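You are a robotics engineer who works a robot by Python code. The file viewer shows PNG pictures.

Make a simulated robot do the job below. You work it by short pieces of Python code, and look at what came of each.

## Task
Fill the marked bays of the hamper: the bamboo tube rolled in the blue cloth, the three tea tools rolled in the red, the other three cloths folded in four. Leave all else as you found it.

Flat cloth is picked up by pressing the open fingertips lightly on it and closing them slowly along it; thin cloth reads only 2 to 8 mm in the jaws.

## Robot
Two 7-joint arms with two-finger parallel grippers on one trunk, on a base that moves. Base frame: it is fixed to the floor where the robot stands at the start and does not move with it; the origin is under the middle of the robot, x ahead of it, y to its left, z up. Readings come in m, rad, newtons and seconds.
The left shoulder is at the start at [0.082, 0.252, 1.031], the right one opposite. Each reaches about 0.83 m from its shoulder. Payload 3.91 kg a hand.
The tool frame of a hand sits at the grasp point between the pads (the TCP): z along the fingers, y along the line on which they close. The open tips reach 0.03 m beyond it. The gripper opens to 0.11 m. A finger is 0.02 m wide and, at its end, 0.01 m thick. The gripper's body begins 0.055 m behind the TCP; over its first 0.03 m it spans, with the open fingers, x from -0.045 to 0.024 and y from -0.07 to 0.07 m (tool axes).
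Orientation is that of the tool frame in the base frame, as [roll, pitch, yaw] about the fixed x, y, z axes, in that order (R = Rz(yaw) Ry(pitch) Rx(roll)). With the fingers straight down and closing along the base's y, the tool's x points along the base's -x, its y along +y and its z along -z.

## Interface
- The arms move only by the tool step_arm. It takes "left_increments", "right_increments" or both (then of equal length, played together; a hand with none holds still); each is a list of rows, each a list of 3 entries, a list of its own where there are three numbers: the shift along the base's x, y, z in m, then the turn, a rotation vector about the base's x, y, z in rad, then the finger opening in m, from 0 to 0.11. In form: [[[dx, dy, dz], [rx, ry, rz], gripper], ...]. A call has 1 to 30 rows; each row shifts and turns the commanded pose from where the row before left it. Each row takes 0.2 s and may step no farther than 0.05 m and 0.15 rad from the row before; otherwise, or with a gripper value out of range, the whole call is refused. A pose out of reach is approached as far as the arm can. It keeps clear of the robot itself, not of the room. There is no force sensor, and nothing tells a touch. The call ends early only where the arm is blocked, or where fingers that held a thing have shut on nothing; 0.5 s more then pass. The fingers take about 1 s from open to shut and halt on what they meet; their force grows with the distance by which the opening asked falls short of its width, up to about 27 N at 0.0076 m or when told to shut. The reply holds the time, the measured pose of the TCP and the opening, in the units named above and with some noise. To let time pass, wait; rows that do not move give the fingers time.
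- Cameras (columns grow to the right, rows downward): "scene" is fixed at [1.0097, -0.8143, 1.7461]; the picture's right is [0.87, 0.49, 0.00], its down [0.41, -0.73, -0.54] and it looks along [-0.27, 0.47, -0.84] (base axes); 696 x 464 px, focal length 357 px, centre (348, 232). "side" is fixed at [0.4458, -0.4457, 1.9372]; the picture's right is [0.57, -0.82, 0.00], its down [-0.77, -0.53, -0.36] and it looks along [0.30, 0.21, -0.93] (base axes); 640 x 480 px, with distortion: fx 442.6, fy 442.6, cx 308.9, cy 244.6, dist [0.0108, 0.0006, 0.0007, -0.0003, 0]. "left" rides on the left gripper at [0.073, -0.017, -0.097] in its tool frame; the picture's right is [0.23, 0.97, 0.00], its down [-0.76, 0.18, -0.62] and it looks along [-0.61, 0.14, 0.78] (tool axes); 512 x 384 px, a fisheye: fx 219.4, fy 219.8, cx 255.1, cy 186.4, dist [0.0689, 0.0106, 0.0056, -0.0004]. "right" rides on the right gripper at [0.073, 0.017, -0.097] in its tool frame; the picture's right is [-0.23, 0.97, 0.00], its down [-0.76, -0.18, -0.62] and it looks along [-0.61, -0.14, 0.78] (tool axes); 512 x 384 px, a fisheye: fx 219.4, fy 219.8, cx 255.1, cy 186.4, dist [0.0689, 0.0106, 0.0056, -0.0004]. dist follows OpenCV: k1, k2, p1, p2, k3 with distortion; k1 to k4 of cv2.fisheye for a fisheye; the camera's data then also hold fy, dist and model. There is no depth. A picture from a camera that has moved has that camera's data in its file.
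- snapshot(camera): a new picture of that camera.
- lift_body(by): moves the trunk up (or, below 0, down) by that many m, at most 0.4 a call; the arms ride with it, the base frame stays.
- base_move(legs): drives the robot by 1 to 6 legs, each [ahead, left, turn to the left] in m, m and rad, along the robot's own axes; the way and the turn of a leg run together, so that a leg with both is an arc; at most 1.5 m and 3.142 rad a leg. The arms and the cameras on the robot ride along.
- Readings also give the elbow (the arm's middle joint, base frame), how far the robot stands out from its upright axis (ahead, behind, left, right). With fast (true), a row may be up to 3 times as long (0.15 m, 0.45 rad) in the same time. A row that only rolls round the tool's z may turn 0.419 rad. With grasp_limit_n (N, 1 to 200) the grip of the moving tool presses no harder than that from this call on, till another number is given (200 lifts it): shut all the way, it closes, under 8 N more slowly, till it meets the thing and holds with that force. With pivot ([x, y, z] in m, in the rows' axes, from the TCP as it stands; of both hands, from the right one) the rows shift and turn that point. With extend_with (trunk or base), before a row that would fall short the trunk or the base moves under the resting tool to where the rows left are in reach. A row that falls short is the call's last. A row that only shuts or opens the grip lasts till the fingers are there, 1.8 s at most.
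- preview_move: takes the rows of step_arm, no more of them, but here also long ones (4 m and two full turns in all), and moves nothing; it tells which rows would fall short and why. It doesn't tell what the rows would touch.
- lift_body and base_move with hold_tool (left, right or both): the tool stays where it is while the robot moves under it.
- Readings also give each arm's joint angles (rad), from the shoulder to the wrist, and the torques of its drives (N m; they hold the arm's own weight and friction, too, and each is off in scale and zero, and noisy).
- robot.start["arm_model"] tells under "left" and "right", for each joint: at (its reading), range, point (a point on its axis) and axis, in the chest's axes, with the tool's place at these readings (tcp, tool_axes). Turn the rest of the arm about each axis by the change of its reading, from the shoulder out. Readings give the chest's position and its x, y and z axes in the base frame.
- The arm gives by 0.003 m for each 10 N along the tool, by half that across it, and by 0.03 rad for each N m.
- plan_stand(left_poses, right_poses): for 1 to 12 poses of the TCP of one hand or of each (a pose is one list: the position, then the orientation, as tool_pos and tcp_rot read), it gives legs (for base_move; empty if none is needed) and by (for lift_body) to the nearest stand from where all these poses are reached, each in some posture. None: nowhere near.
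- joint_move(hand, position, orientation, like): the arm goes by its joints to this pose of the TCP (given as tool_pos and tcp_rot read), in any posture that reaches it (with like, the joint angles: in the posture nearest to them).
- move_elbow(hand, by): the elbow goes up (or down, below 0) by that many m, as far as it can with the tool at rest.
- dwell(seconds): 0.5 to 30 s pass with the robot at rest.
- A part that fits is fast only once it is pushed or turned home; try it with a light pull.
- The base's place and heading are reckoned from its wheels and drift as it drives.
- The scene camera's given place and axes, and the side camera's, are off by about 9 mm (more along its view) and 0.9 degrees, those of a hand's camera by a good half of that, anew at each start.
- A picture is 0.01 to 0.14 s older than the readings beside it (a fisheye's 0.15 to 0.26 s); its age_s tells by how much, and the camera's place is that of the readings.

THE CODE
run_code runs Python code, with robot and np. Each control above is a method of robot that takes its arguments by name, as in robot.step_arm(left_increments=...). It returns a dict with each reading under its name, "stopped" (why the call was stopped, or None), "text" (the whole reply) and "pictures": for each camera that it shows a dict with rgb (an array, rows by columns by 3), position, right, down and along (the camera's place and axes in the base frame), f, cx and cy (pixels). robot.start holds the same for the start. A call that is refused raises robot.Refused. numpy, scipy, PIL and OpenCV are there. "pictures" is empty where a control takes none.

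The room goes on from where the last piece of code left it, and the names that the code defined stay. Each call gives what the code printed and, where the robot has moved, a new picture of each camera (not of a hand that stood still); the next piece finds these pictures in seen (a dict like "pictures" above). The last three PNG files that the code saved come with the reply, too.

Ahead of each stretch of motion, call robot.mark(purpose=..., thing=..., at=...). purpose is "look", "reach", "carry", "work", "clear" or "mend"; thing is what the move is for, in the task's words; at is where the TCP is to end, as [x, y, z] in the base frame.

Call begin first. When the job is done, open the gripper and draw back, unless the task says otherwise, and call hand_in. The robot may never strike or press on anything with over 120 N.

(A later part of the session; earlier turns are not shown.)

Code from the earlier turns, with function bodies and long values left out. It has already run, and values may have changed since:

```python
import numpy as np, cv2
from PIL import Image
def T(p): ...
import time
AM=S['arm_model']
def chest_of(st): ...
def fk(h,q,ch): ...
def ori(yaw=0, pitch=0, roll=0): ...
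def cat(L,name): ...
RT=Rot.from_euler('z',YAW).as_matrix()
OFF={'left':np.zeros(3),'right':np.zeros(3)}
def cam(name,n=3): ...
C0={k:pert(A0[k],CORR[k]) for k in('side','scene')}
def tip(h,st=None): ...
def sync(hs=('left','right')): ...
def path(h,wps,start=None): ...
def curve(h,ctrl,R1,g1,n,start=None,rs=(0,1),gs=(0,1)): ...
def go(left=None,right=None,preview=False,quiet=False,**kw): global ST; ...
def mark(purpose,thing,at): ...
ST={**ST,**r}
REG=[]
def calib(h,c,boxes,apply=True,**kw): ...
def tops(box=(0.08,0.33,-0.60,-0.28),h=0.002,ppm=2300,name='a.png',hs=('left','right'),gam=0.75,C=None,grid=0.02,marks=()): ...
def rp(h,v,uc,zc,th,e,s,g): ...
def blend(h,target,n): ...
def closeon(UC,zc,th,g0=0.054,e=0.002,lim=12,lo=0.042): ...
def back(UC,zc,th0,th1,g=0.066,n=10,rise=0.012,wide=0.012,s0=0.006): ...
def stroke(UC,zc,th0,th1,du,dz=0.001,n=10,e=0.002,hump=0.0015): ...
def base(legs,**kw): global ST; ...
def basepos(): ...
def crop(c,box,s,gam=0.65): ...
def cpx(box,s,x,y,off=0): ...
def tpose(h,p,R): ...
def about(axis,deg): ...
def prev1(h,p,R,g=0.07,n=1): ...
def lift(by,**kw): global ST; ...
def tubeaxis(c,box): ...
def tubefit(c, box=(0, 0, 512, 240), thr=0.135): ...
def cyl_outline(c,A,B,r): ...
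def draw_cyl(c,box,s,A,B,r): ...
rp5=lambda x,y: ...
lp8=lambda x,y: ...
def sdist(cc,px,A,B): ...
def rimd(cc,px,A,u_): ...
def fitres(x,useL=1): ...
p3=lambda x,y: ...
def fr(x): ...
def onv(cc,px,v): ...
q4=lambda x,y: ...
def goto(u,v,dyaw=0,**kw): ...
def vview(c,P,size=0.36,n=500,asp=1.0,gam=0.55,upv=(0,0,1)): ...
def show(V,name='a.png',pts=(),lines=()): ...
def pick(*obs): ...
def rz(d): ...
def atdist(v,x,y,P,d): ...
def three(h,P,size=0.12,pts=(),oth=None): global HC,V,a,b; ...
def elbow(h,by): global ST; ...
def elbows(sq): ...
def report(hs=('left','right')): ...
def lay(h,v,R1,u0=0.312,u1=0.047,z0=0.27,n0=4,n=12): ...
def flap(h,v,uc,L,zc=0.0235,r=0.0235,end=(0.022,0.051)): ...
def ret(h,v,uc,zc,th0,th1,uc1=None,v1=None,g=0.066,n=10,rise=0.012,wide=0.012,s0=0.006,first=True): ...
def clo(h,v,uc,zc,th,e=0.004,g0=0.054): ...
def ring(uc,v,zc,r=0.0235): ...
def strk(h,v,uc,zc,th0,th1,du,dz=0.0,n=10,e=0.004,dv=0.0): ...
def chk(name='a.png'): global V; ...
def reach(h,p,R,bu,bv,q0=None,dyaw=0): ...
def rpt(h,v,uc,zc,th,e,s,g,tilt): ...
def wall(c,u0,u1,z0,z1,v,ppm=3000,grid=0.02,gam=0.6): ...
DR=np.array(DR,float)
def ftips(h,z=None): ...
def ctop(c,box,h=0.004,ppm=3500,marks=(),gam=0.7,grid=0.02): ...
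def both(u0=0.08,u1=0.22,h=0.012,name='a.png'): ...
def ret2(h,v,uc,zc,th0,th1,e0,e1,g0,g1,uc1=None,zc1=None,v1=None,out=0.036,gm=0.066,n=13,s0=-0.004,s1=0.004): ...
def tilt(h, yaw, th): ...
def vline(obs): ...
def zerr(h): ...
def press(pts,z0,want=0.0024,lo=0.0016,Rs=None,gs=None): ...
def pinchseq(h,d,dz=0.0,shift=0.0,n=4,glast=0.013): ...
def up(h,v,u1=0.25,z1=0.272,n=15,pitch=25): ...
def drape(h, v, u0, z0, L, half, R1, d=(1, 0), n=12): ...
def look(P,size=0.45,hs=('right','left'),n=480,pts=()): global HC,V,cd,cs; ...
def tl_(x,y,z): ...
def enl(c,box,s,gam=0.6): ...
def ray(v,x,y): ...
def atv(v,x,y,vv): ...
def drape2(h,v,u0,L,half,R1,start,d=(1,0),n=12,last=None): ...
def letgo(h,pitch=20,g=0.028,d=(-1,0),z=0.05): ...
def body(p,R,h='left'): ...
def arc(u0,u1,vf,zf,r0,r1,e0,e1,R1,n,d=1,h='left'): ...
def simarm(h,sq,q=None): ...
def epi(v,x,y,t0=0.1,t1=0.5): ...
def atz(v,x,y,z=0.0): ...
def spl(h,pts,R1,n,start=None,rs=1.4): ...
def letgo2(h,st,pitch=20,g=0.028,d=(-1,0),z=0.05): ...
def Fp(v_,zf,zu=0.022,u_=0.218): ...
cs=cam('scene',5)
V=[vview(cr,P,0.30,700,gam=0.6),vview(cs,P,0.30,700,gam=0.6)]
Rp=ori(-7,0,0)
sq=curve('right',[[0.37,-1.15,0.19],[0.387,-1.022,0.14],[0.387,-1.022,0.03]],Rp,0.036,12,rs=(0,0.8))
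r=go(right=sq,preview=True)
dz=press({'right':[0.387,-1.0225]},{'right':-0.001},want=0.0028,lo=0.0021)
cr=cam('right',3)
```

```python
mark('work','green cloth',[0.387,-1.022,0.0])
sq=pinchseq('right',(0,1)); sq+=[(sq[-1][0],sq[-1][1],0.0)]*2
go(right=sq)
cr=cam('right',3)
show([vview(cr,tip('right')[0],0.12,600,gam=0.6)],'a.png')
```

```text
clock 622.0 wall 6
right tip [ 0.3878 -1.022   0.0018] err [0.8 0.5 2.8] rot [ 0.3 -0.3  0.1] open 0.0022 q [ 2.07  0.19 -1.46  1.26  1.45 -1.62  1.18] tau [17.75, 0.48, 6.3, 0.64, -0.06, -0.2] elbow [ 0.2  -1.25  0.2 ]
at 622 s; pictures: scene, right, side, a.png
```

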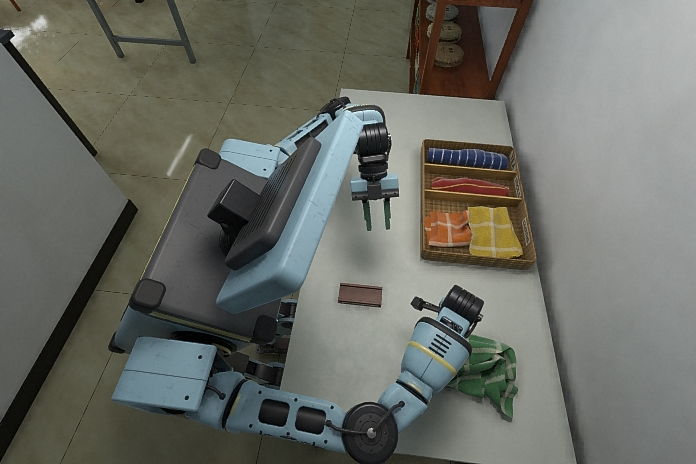

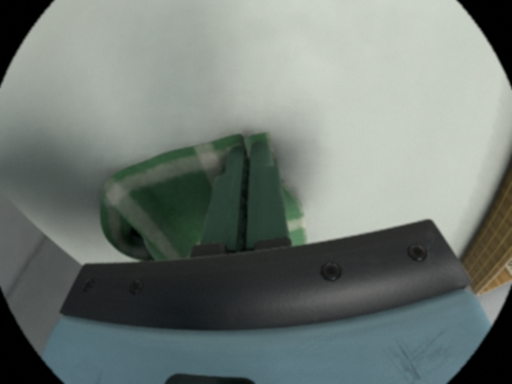

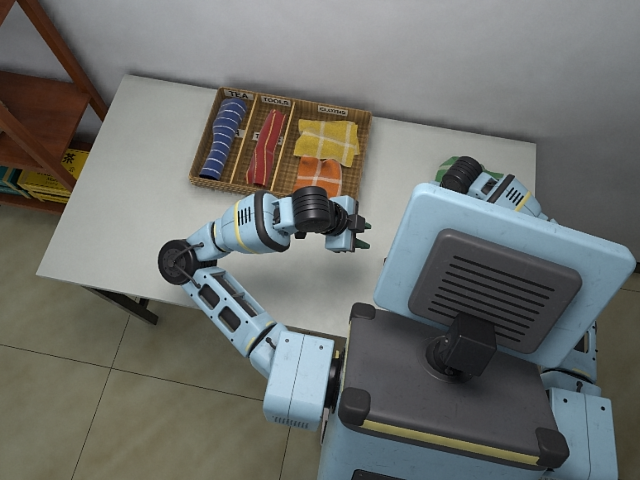

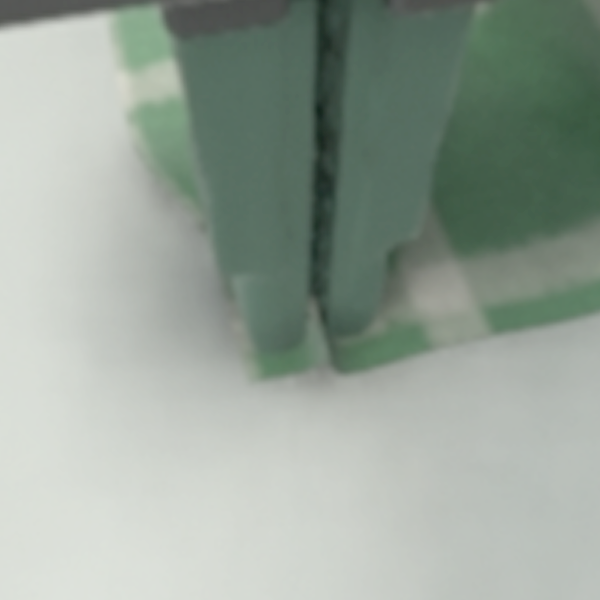

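```python
print(AM['right']['range'])
for Rr in [ori(90,25,10),ori(90,30,15),ori(70,30,15),ori(90,15,25)]:
    sq=curve('right',[[0.387,-1.03,0.12],[0.36,-1.12,0.27],[0.30,-1.18,0.34]],Rr,0.0,16,rs=(0.12,1))
    q,e,lo,el=simarm('right',sq); print(q.round(2),round(e,4),round(lo,2),el.round(2))
```

```text
[[-1.15192, 2.96706], [-0.40143, 2.56563], [-2.56563, 2.56563], [0.03491, 2.51327], [-2.86234, 2.86234], [-2.00713, 2.00713], [-3.00197, 3.00197]]
[ 2.56  0.74 -1.11  1.8   1.72 -1.86 -0.41] 0.0002 0.21 [ 0.11 -1.42  0.35]
[ 2.53  0.8  -1.07  1.89  1.68 -1.76 -0.36] 0.0002 0.21 [ 0.1  -1.44  0.33]
[ 2.52  0.8  -1.06  1.89  1.68 -1.77 -0.01] 0.0002 0.21 [ 0.1  -1.44  0.33]
[ 2.43  0.77 -0.96  1.68  1.88 -1.81 -0.43] 0.0002 0.21 [ 0.11 -1.43  0.31]
at 622 s; pictures: none, as the robot has not moved
```

```python
Rr=ori(90,22,15)
sq=curve('right',[[0.387,-1.03,0.12],[0.36,-1.12,0.27],[0.30,-1.18,0.33]],Rr,0.0,16,rs=(0.12,1))
r=go(right=sq,preview=True)
if 'every row' in r['text']:
    mark('carry','green cloth',[0.30,-1.18,0.53]); go(right=sq)
    lift(0.2); report(); time.sleep(2)
    cs=cam('scene',3); cl=cam('left',3); cd=cam('side',3)
    P=[0.30,-1.18,0.30]
    V=[vview(cl,P,0.45,500,asp=1.4),vview(cs,P,0.45,500,asp=1.4)]; show(V,'a.png')
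```

```text
right rows 16 max step 0.033 0.120
every row is in reach
clock 625.7 wall 13
right tip [ 0.3001 -1.1803  0.3306] err [ 0.1 -0.3  0.6] rot [-0.2  0.2  0.1] open 0.0022 q [ 2.53  0.78 -1.11  1.79  1.78 -1.8  -0.41] tau [14.24, -2.59, 6.35, -2.21, -0.26, 0.23] elbow [ 0.1  -1.43  0.34]
lift  None clock 628.8 chest [0.5114, -0.6268, 1.2421] [[0.8975, 0.3795, -0.2245], [-0.3895, 0.921, 0.0], [0.2067, 0.0875, 0.9745]] [-0.491, 0.024] [0.52, 0.28, 0.58, 0.5]
left tip [ 0.201  -0.8324  0.3912] err [0. 0. 0.] rot [0. 0. 0.] open 0.0348 q [ 1.46  0.89 -0.7   2.11  1.76 -1.57 -0.33] tau [15.01, 3.2, 7.71, -0.36, -0.05, 0.45] elbow [ 0.03 -0.47  0.39]
right tip [ 0.3019 -1.1799  0.5288] err [0. 0. 0.] rot [0. 0. 0.] open 0.0022 q [ 1.93  0.6  -0.84  1.6   1.51 -1.96 -0.54] tau [16.62, -1.21, 6.33, 0.0, -0.04, 0.28] elbow [ 0.09 -1.39  0.5 ]
at 631 s; pictures: scene, right, left, side, a.png
```

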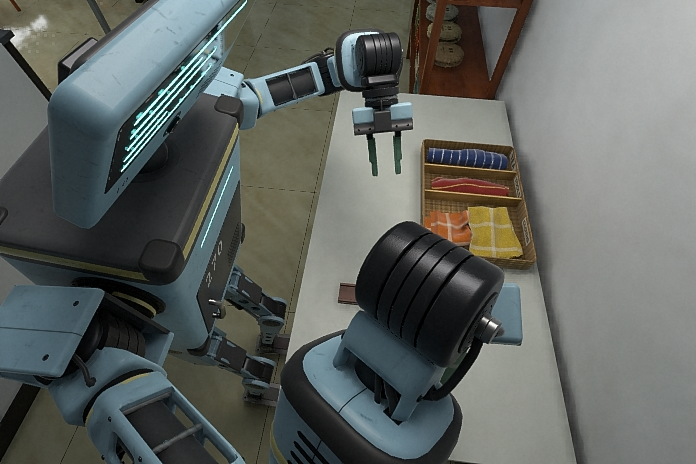

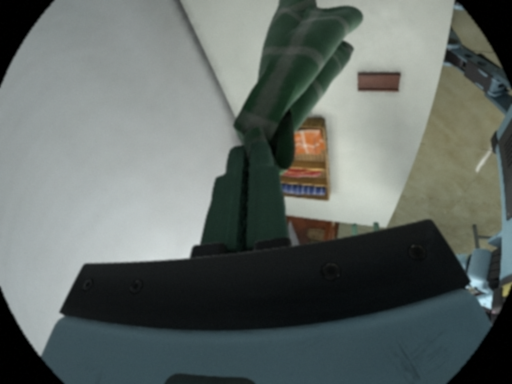

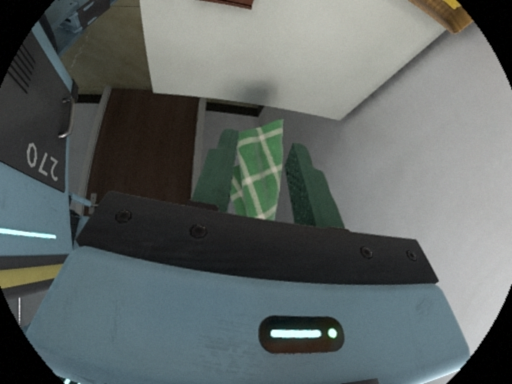

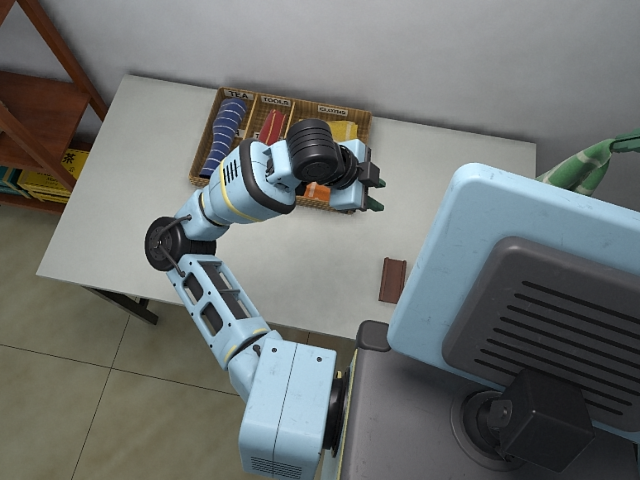

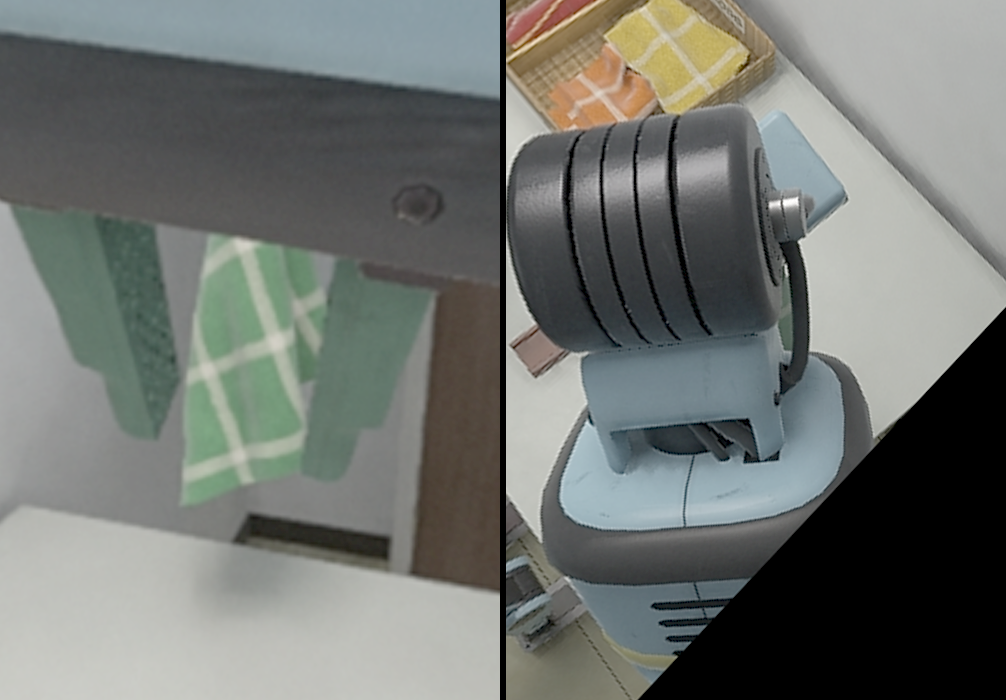

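```python
cr=cam('right',4); cl=cam('left',4); cd=cam('side',4)
P=[0.30,-1.18,0.25]
V=[vview(cl,P,0.30,520,asp=1.3),vview(cr,P,0.40,520,asp=1.3,upv=(0,1,0),gam=0.45),vview(cd,[0.30,-1.18,0.35],0.30,400,asp=1.6)]; show(V,'a.png')
for y,x in [(503,181)]:
    pass
```

```text
at 631 s; pictures: a.png
```

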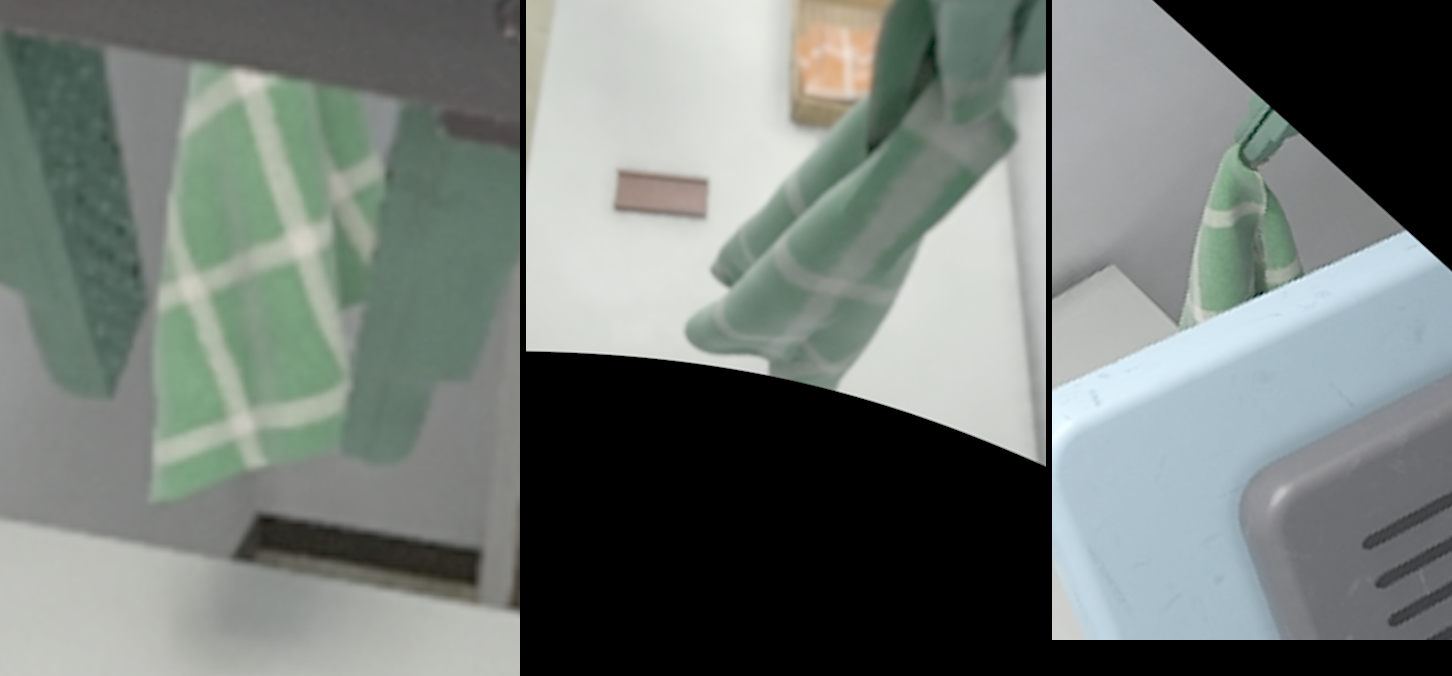

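```python
for vv in(-1.16,-1.19,-1.22): print(vv,atv(V[0],152,502,vv).round(3),atv(V[0],340,445,vv).round(3),atv(V[0],345,310,vv).round(3))
A_=tip('right')[0]
for nm,(x,y) in dict(a=(712,272),b=(686,330),c=(790,375)).items():
    o,d=ray(V[1],x,y); print(nm,[ (lambda X:(X.round(3),round(np.linalg.norm(X-A_),3)))(o+d*(z-o[2])/d[2]) for z in(0.33,0.28,0.23,0.18)])
for Rl,pl in [(ori(-90,10,-80),[0.25,-1.02,0.24]),(ori(-90,20,-80),[0.25,-1.02,0.24]),(rz(20)@ori(-90,0,-80),[0.25,-1.02,0.24])]:
    sq=curve('left',[[0.21,-0.88,0.30],pl],Rl,0.06,9)
    q,e,lo,el=simarm('left',sq); print(q.round(2),round(e,4),round(lo,2),el.round(2),Rl[:,2].round(2),Rl[:,1].round(2))
```

```text
-1.16 [ 0.364 -1.16   0.14 ] [ 0.247 -1.16   0.199] [ 0.247 -1.16   0.28 ]
-1.19 [ 0.377 -1.19   0.119] [ 0.253 -1.19   0.182] [ 0.253 -1.19   0.268]
-1.22 [ 0.391 -1.22   0.099] [ 0.258 -1.22   0.165] [ 0.258 -1.22   0.257]
a [(array([ 0.241, -1.162,  0.33 ]), np.float64(0.209)), (array([ 0.242, -1.142,  0.28 ]), np.float64(0.259)), (array([ 0.242, -1.122,  0.23 ]), np.float64(0.31)), (array([ 0.243, -1.103,  0.18 ]), np.float64(0.362))]
b [(array([ 0.228, -1.199,  0.33 ]), np.float64(0.213)), (array([ 0.226, -1.185,  0.28 ]), np.float64(0.26)), (array([ 0.224, -1.172,  0.23 ]), np.float64(0.309)), (array([ 0.222, -1.159,  0.18 ]), np.float64(0.358))]
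c [(array([ 0.289, -1.223,  0.33 ]), np.float64(0.204)), (array([ 0.298, -1.214,  0.28 ]), np.float64(0.251)), (array([ 0.307, -1.206,  0.23 ]), np.float64(0.3)), (array([ 0.316, -1.197,  0.18 ]), np.float64(0.349))]
[ 0.8   0.5  -0.75  1.86  1.63 -0.73 -0.83] 0.0 0.2 [-0.01 -0.57  0.2 ] [ 0.17 -0.97 -0.17] [0.98 0.17 0.03]
[ 0.77  0.55 -0.81  1.99  1.27 -0.55 -0.51] 0.0 0.2 [-0.02 -0.56  0.2 ] [ 0.34 -0.93 -0.16] [0.94 0.34 0.06]
[ 0.77  0.55 -0.81  1.99  1.27 -0.57 -0.44] 0.0 0.2 [-0.02 -0.56  0.2 ] [ 0.34 -0.93 -0.17] [ 0.94  0.34 -0.  ]
at 631 s; pictures: none, as the robot has not moved
```

```python
Rl=ori(-90,10,-80); pl=[0.235,-1.0,0.215]
sq=curve('left',[[0.205,-0.87,0.29],pl],Rl,0.06,9)
r=go(left=sq,preview=True); print(simarm('left',sq), body(pl,Rl)[:,2].min())
if 'every row' in r['text']:
    mark('reach','green cloth',[0.24,-1.12,0.21]); go(left=sq)
    cl=cam('left',4); cr=cam('right',4)
    V=[vview(cl,[0.29,-1.16,0.27],0.30,700,asp=1.15),vview(cr,[0.28,-1.17,0.25],0.30,700,asp=1.0,upv=(0,1,0),gam=0.45)]; show(V,'a.png')
```

```text
left rows 9 max step 0.038 0.087
every row is in reach
(array([ 0.71831944,  0.55682788, -0.73307939,  1.89094906,  1.68984096,
       -0.71536028, -0.93034877]), np.float64(3.954548720169999e-05), np.float64(0.19073227321961617), array([-0.02978477, -0.55527554,  0.19073227])) 0.13506969642454447
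clock 633.0 wall 7
left tip [ 0.2336 -1.      0.2163] err [-1.4 -0.   1.3] rot [0.1 0.1 0.3] open 0.0598 q [ 0.71  0.55 -0.72  1.9   1.67 -0.72 -0.91] tau [13.83, 3.47, 6.97, 5.52, 0.33, 0.51] elbow [-0.03 -0.56  0.19]
at 633 s; pictures: scene, left, side, a.png
```

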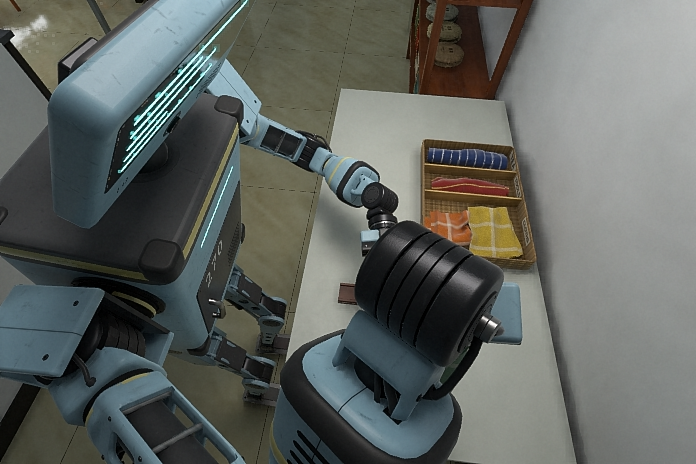

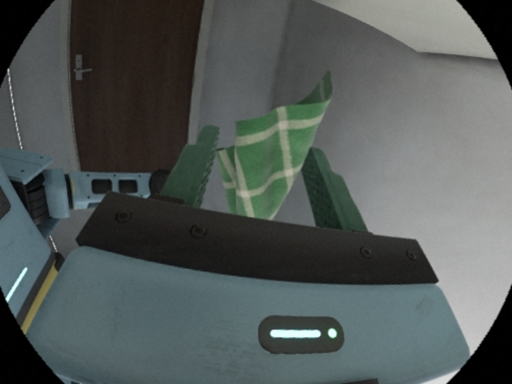

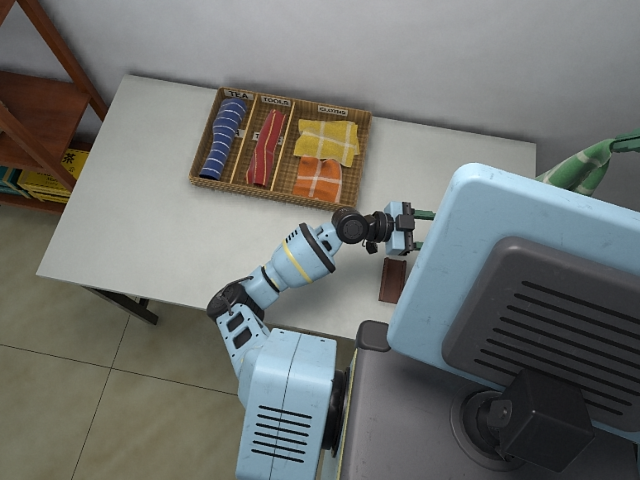

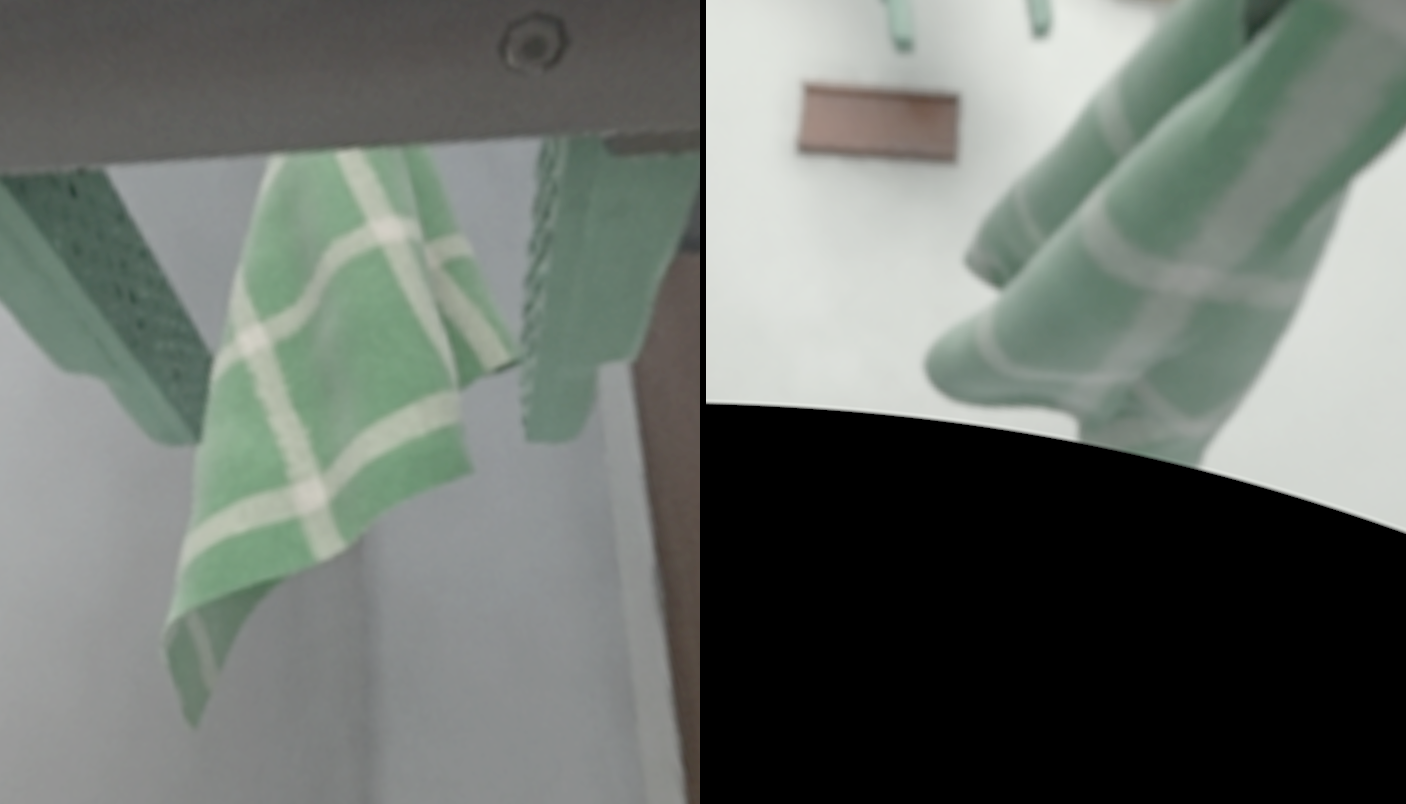

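```python
D_=pick((V[0],472,470),(V[1],966,262)); print(np.linalg.norm(D_-A_))
for nm,(x,y) in dict(D=(472,470),S1e=(332,555),S1T4=(310,495),T4e=(457,405),S1T3=(250,338),T3x=(397,230),F=(193,728),lobe=(518,362)).items():
    print(nm,[atv(V[0],x,y,vv).round(3) for vv in(-1.10,-1.12,-1.14,-1.16)])
L_=[epi(V[0],x,y,0.15,0.40) for x,y in[(472,470),(457,405),(397,230),(518,362)]]
V=[vview(cl,[0.27,-1.13,0.23],0.16,700,asp=1.0),vview(cr,[0.26,-1.14,0.23],0.20,700,asp=1.0,upv=(0,1,0),gam=0.45)]; show(V,'a.png',lines=L_)
```

```text
[ 0.2371 -1.1243  0.2286] [0.004 0.004]
0.31205440378862503
D [array([ 0.229, -1.1  ,  0.223]), array([ 0.232, -1.12 ,  0.227]), array([ 0.236, -1.14 ,  0.232]), array([ 0.239, -1.16 ,  0.236])]
S1e [array([ 0.276, -1.1  ,  0.198]), array([ 0.283, -1.12 ,  0.2  ]), array([ 0.29 , -1.14 ,  0.203]), array([ 0.297, -1.16 ,  0.205])]
S1T4 [array([ 0.284, -1.1  ,  0.218]), array([ 0.292, -1.12 ,  0.222]), array([ 0.3  , -1.14 ,  0.226]), array([ 0.307, -1.16 ,  0.231])]
T4e [array([ 0.233, -1.1  ,  0.244]), array([ 0.237, -1.12 ,  0.251]), array([ 0.24 , -1.14 ,  0.257]), array([ 0.244, -1.16 ,  0.264])]
S1T3 [array([ 0.308, -1.1  ,  0.278]), array([ 0.319, -1.12 ,  0.287]), array([ 0.329, -1.14 ,  0.297]), array([ 0.339, -1.16 ,  0.306])]
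T3x [array([ 0.252, -1.1  ,  0.313]), array([ 0.257, -1.12 ,  0.325]), array([ 0.262, -1.14 ,  0.337]), array([ 0.267, -1.16 ,  0.349])]
F [array([ 0.323, -1.1  ,  0.145]), array([ 0.334, -1.12 ,  0.143]), array([ 0.345, -1.14 ,  0.141]), array([ 0.356, -1.16 ,  0.139])]
lobe [array([ 0.213, -1.1  ,  0.257]), array([ 0.214, -1.12 ,  0.264]), array([ 0.216, -1.14 ,  0.272]), array([ 0.218, -1.16 ,  0.279])]
at 633 s; pictures: a.png
```

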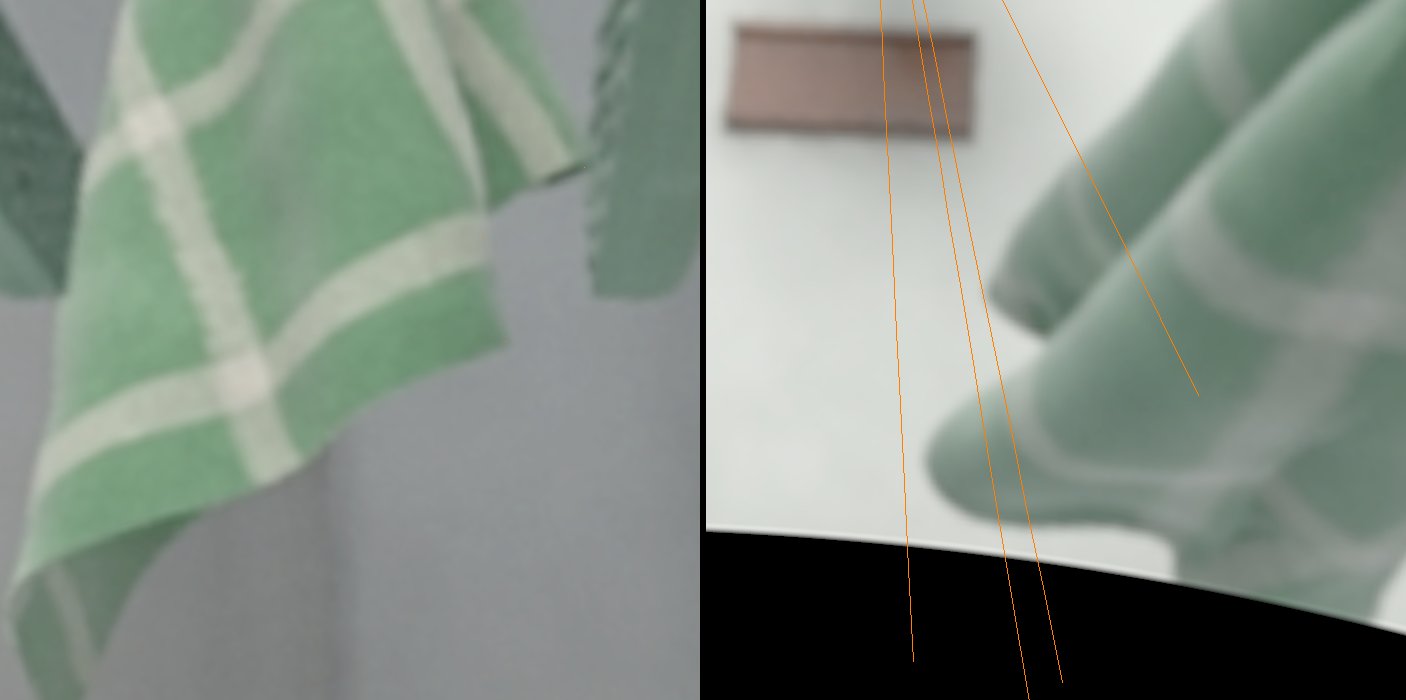

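```python
cl_prev=cl
Rl=ori(-90,0,-85); pl=[0.35,-1.075,0.152]
sq=curve('left',[[0.32,-1.01,0.165],pl],Rl,0.04,7)
r=go(left=sq,preview=True); print(simarm('left',sq), body(pl,Rl).round(3)[-8:])
q=simarm('left',sq)[0]; print(np.array([T(p) for p in fk('left',q,chest_of(ST))[2]]).round(3))
if 'every row' in r['text']:
    mark('reach','green cloth',[0.355,-1.17,0.15]); go(left=sq)
    cl=cam('left',4)
    V=[vview(cl,[0.35,-1.16,0.165],0.16,700),vview(cl_prev,[0.35,-1.16,0.165],0.16,700)]; show(V,'a.png')
```

```text
left rows 7 max step 0.031 0.028
every row is in reach
(array([ 1.00678104,  0.06350846, -0.67308239,  0.86159592,  2.00044838,
       -1.11381927, -1.60056317]), np.float64(3.9908072831163834e-05), np.float64(0.18430380100390664), array([ 0.06274013, -0.71175032,  0.21850321])) [[ 0.313 -0.956  0.107]
 [ 0.313 -0.921  0.11 ]
 [ 0.353 -0.956  0.107]
 [ 0.353 -0.921  0.11 ]
 [ 0.313 -0.952  0.062]
 [ 0.313 -0.917  0.065]
 [ 0.353 -0.952  0.062]
 [ 0.353 -0.917  0.065]]
[[-0.189 -0.784  0.439]
 [-0.189 -0.714  0.439]
 [-0.118 -0.708  0.368]
 [ 0.063 -0.712  0.219]
 [ 0.156 -0.741  0.186]
 [ 0.344 -0.831  0.172]
 [ 0.344 -0.886  0.167]]
clock 634.9 wall 5
left tip [ 0.3488 -1.0748  0.1537] err [-1.2  0.2  1.7] rot [0.1 0.3 0.1] open 0.0398 q [ 1.    0.06 -0.65  0.88  1.97 -1.12 -1.58] tau [19.58, -1.73, 4.45, 6.99, 0.75, -0.09] elbow [ 0.06 -0.71  0.22]
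at 635 s; pictures: scene, left, side, a.png
```

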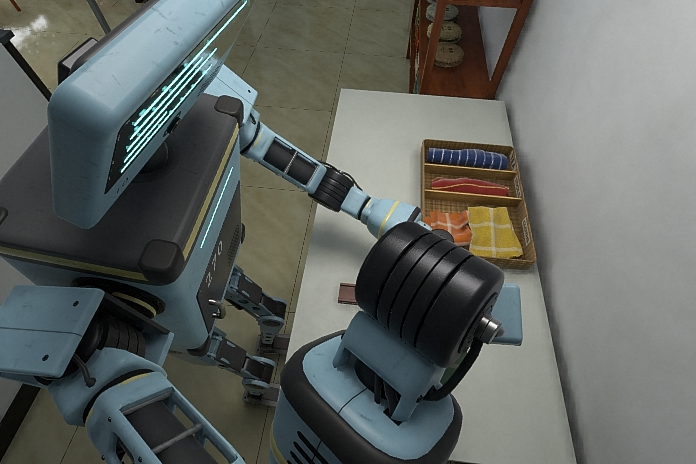

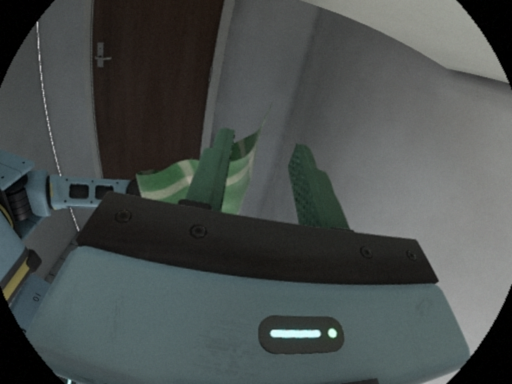

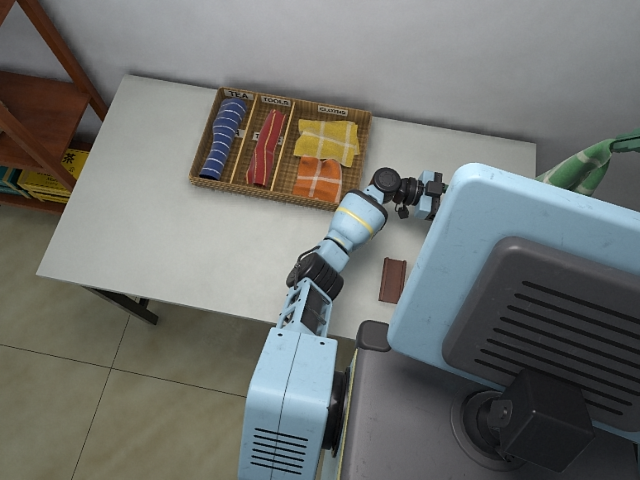

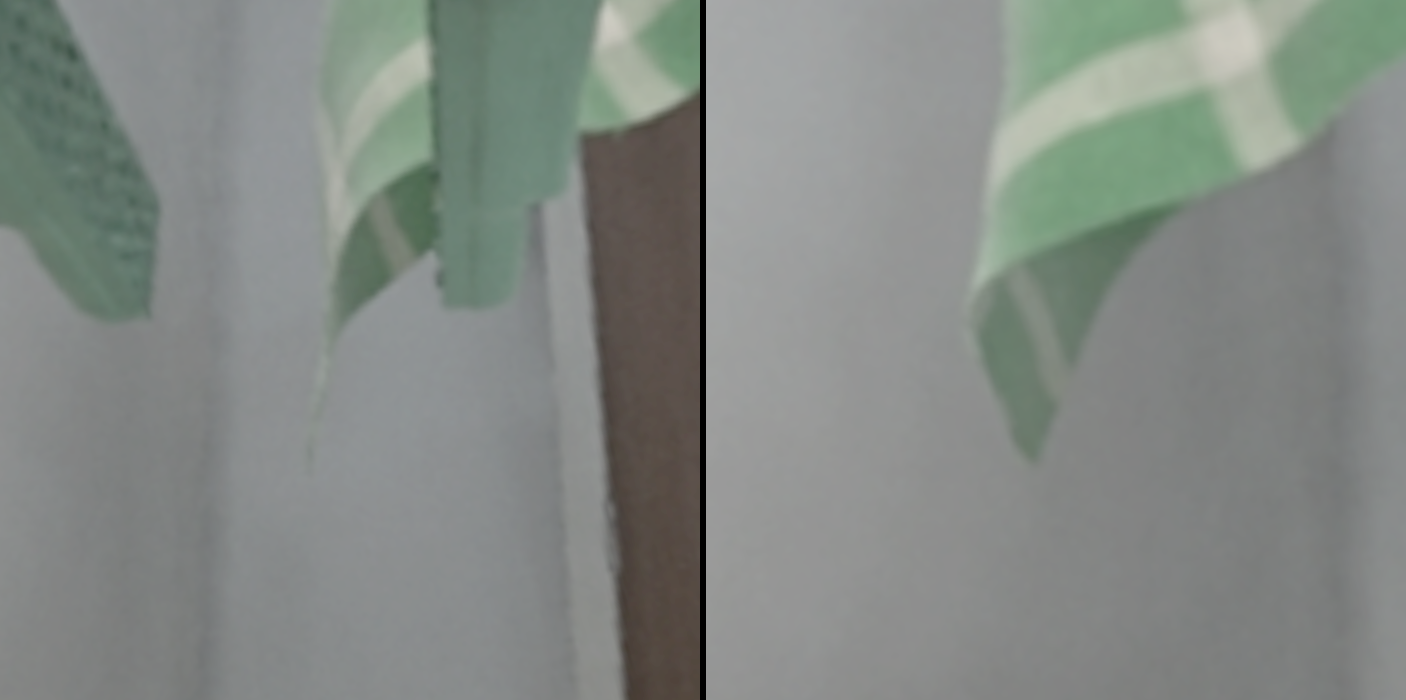

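```python
F_=pick((V[0],310,478),(V[1],1035,465))
T4r=pick((V[0],398,272),(V[1],1066,385)) if False else None
for nm,(x,y) in dict(edge1=(972,310),edge2=(1000,390),T4=(1066,385),r2=(1120,262),front=(1100,232)).items():
    o,d=ray(V[1],x,y)
    # cut with the flap's plane (through the present camera, edge-on)
    o0,d0=ray(V[0],310,478); _,d1=ray(V[0],333,330); n=np.cross(d0,d1); X=o+d*((o0-o)@n)/(d@n); print(nm,X.round(3))
print(n/np.linalg.norm(n))
```

```text
[ 0.3601 -1.1687  0.1373] [0.0002 0.0002]
edge1 [ 0.346 -1.118  0.173]
edge2 [ 0.352 -1.139  0.156]
T4 [ 0.36  -1.183  0.156]
r2 [ 0.36  -1.215  0.188]
front [ 0.356 -1.194  0.194]
[-0.97725478 -0.15850595 -0.14088631]
at 635 s; pictures: none, as the robot has not moved
```

```python
pg=[0.357,-1.181,0.149]
sq=curve('left',[[0.351,-1.13,0.149],pg],ori(-90,4,-86),0.034,4)
sq+=path('left',[(None,None,0.0,1)],start=sq[-1])
r=go(left=sq,preview=True); print(simarm('left',sq))
if 'every row' in r['text']:
    go(left=sq)
    cl=cam('left',3)
    show([vview(cl,[0.35,-1.16,0.165],0.16,600)],'a.png')
```

```text
left rows 5 max step 0.032 0.018
every row is in reach
(array([ 1.09047057, -0.2073267 , -0.64112638,  0.55148593,  1.96975511,
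       -0.97899918, -1.74646343]), np.float64(0.0001032344217461192), np.float64(0.21791857508141188), array([ 0.07188456, -0.80046061,  0.24808068]))
clock 636.8 wall 4
left tip [ 0.3556 -1.1805  0.1503] err [-1.4  0.5  1.3] rot [ 0.4  0.1 -0.1] open 0.0018 q [ 1.08 -0.2  -0.66  0.58  1.97 -0.97 -1.72] tau [19.23, -4.15, 2.68, 7.25, 0.7, -0.21] elbow [ 0.07 -0.8   0.25]
at 637 s; pictures: scene, left, side, a.png
```

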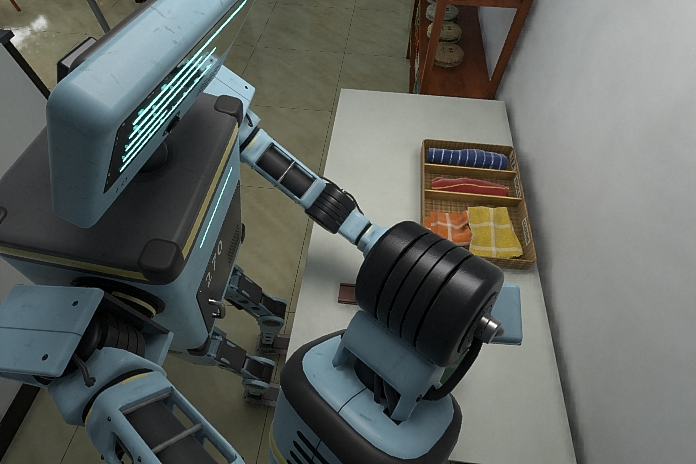

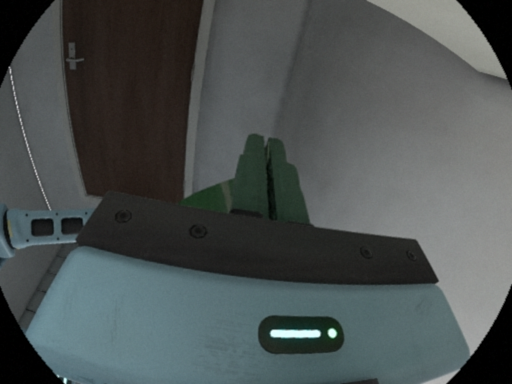

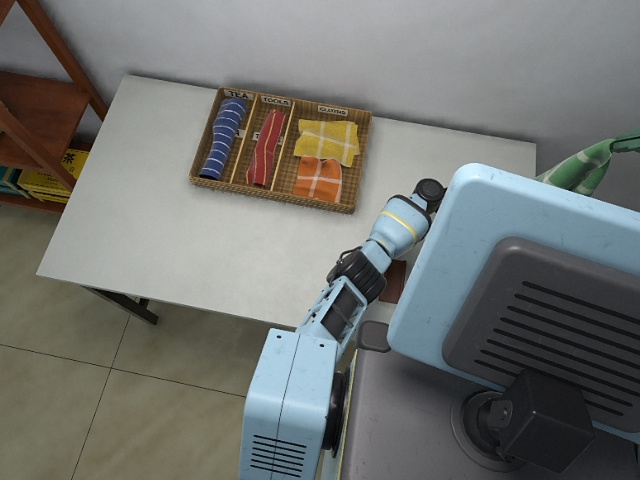

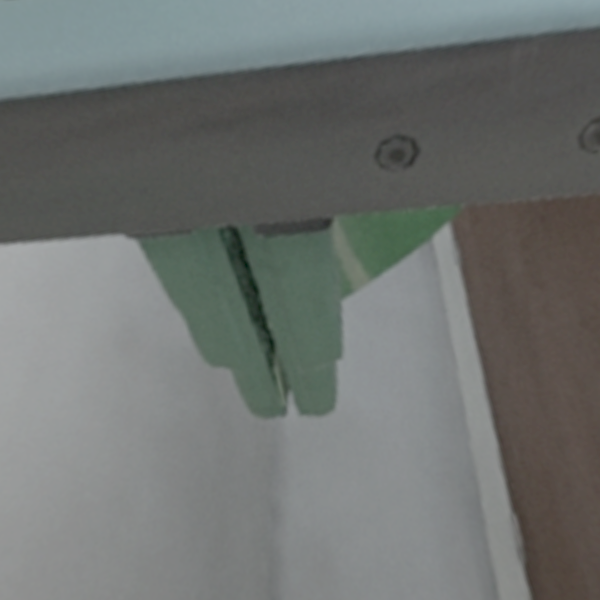

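```python
def plan_swap(pl,Rl,pr,Rr):
    sl=curve('left',[[0.345,-1.07,0.20],[0.30,-1.03,0.38],pl],Rl,0.0,16,rs=(0.05,0.85))
    sr=curve('right',[[0.30,-1.30,0.50],[0.29,-1.33,0.30],pr],Rr,0.06,16,rs=(0.0,0.95),gs=(0.58,0.8))
    return sl,sr
for Rl in [ori(-90,15,-30),ori(-90,22,-25)]:
    sl,sr=plan_swap([0.27,-1.06,0.52],Rl,[0.26,-1.27,0.21],ori(90,10,80))
    for h,s in(('left',sl),('right',sr)):
        q,e,lo,el=simarm(h,s); print(h,q.round(2),round(e,4),round(lo,2),el.round(2))
print([(round(np.linalg.norm(a[0]-b[0]),2),round(b[2],3)) for a,b in zip(sl,sr)])
r=go(left=sl,right=sr,preview=True)
```

```text
left [ 2.01  0.15 -1.01  1.43  1.56 -1.62 -0.16] 0.0001 0.23 [ 0.13 -0.69  0.53]
right [ 0.51  0.67  0.01  1.49  2.04 -1.5  -1.36] 0.0 0.2 [-0.09 -1.43  0.2 ]
left [ 2.04  0.13 -1.04  1.48  1.45 -1.67 -0.11] 0.0002 0.22 [ 0.13 -0.7   0.54]
right [ 0.51  0.67  0.01  1.49  2.04 -1.5  -1.36] 0.0 0.2 [-0.09 -1.43  0.2 ]
[(np.float64(0.37), np.float64(0.0)), (np.float64(0.36), np.float64(0.0)), (np.float64(0.34), np.float64(0.0)), (np.float64(0.32), np.float64(0.0)), (np.float64(0.3), np.float64(0.0)), (np.float64(0.27), np.float64(0.0)), (np.float64(0.25), np.float64(0.0)), (np.float64(0.24), np.float64(0.0)), (np.float64(0.24), np.float64(0.0)), (np.float64(0.25), np.float64(0.012)), (np.float64(0.27), np.float64(0.029)), (np.float64(0.29), np.float64(0.046)), (np.float64(0.32), np.float64(0.06)), (np.float64(0.34), np.float64(0.06)), (np.float64(0.36), np.float64(0.06)), (np.float64(0.37), np.float64(0.06))]
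left rows 16 max step 0.037 0.086
right rows 16 max step 0.033 0.076
every row is in reach
at 637 s; pictures: scene, side
```

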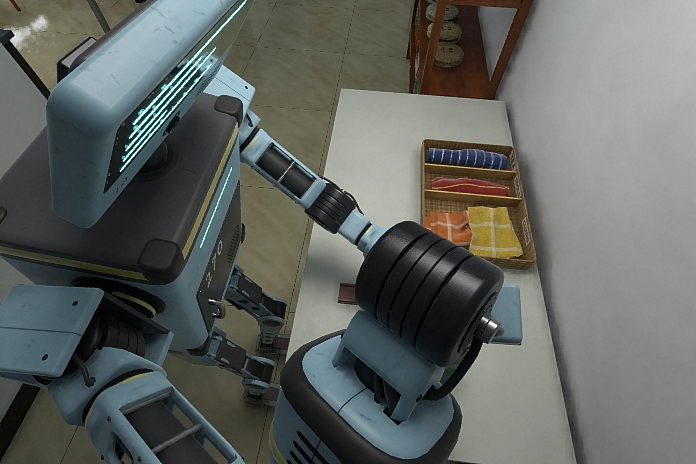

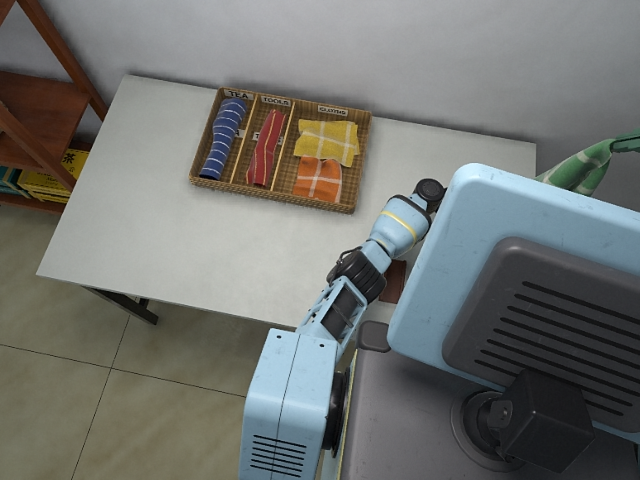

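```python
sl,sr=plan_swap([0.27,-1.06,0.52],ori(-90,15,-30),[0.26,-1.27,0.21],ori(90,10,80))
mark('carry','green cloth',[0.27,-1.06,0.52]); go(left=sl,right=sr)
time.sleep(2.4)
cr=cam('right',4); cl=cam('left',4); cs=cam('scene',4)
P=[0.27,-1.07,0.24]
V=[vview(cr,P,0.28,520,asp=1.3),vview(cs,[0.27,-1.07,0.30],0.28,480,asp=1.4),vview(cl,P,0.34,480,asp=1.3,upv=(0,-1,0),gam=0.45)]; show(V,'a.png')
```

```text
clock 640.9 wall 13
left tip [ 0.2686 -1.0605  0.5221] err [-1.4 -0.5  2.1] rot [0.1 0.2 0.3] open 0.0018 q [ 2.02  0.15 -1.01  1.42  1.56 -1.63 -0.16] tau [18.4, 2.7, 7.91, -0.01, -0.33, 0.59] elbow [ 0.13 -0.69  0.53]
right tip [ 0.2589 -1.2705  0.211 ] err [-1.1 -0.5  1. ] rot [-0.3 -0.   0.1] open 0.0601 q [ 0.64  1.03 -0.52  1.5   2.49 -1.2  -1.61] tau [10.94, 10.17, 7.87, 3.66, 0.96, -0.09] elbow [-0.09 -1.5   0.28]
at 645 s; pictures: scene, right, left, side, a.png
```

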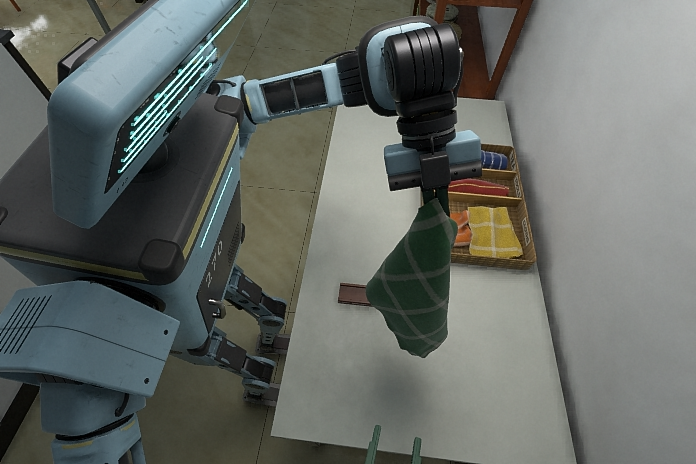

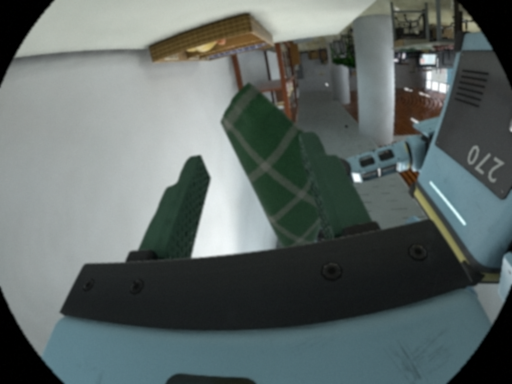

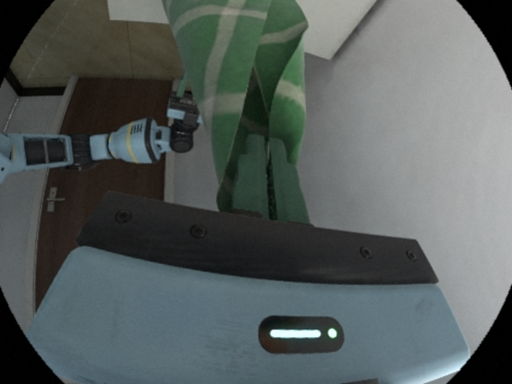

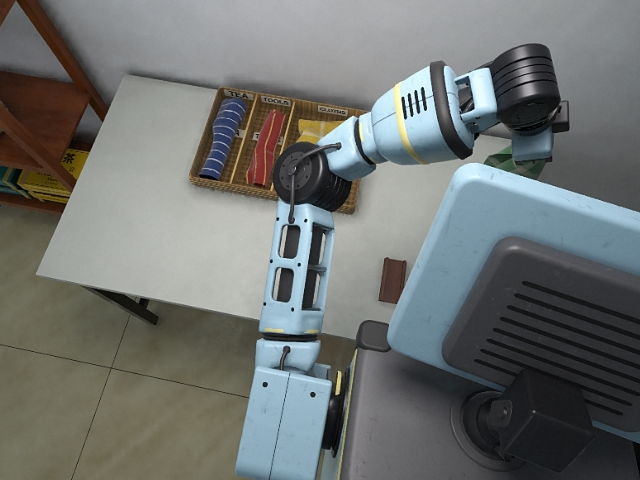

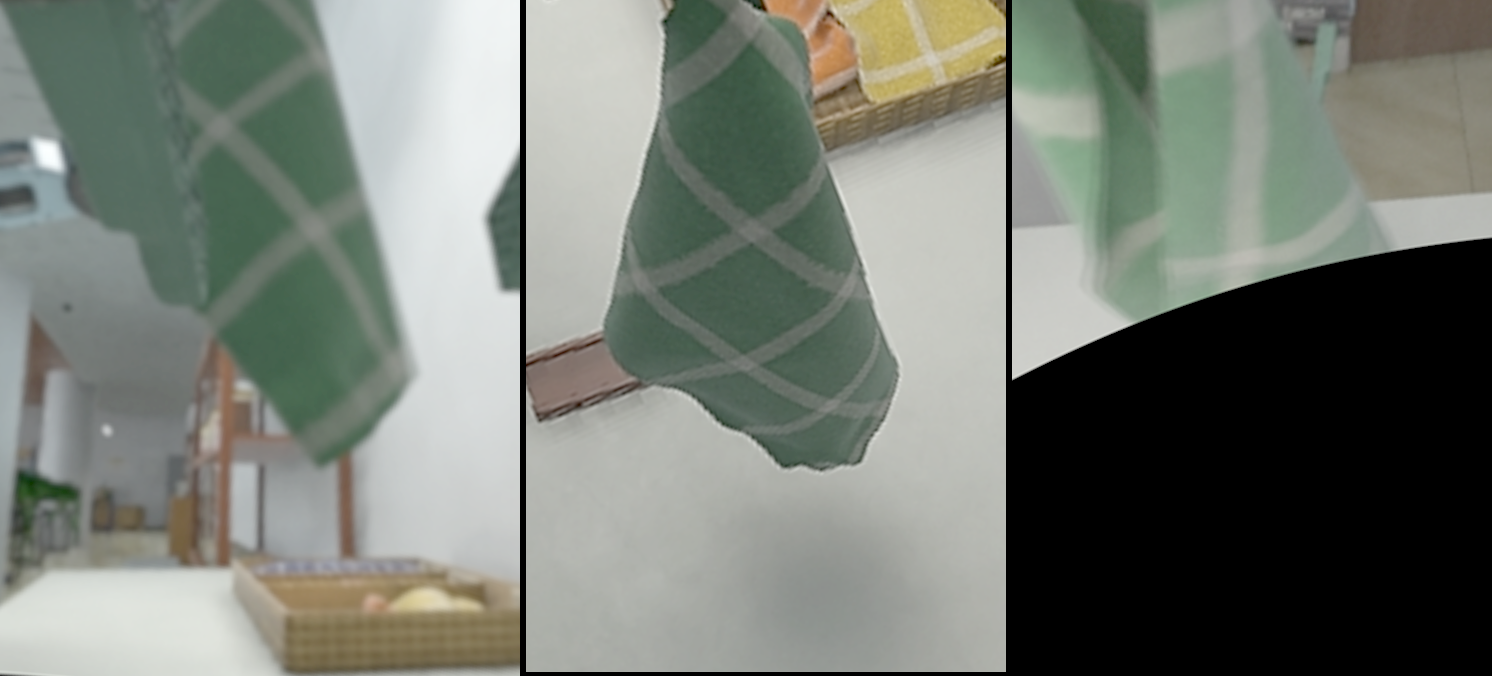

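```python
A2=pick((V[0],320,465),(V[1],790,468))
Ft=tip('left')[0]; print(np.linalg.norm(A2-Ft))
for pl,Rl in [([0.29,-1.06,0.52],ori(0,28,-10)),([0.29,-1.06,0.52],ori(0,25,-20)),([0.30,-1.06,0.52],ori(10,30,-10))]:
    sq=curve('left',[pl],Rl,0.0,14)
    q,e,lo,el=simarm('left',sq); print(q.round(2),round(e,4),round(lo,2),el.round(2),body(pl,Rl).min(0).round(2))
    r=go(left=sq,preview=True)
show([vview(cl,[0.27,-1.06,0.40],0.25,700,asp=1.1,upv=(0,-1,0),gam=0.5)],'a.png')
```

```text
[ 0.2809 -1.1158  0.1711] [0.0092 0.0092]
0.3555100031798975
[ 2.15  0.01 -1.16  1.32  1.36 -1.79  1.33] 0.0 0.53 [ 0.12 -0.74  0.56] [ 0.13 -1.12  0.57]
left rows 14 max step 0.002 0.106
every row is in reach
[ 2.08  0.08 -1.08  1.39  1.4  -1.7   1.39] 0.0 0.53 [ 0.13 -0.71  0.55] [ 0.14 -1.1   0.56]
left rows 14 max step 0.002 0.109
every row is in reach
[ 2.13  0.01 -1.15  1.31  1.31 -1.78  1.49] 0.0 0.53 [ 0.12 -0.74  0.56] [ 0.14 -1.12  0.56]
left rows 14 max step 0.002 0.118
every row is in reach
at 645 s; pictures: scene, side, a.png
```

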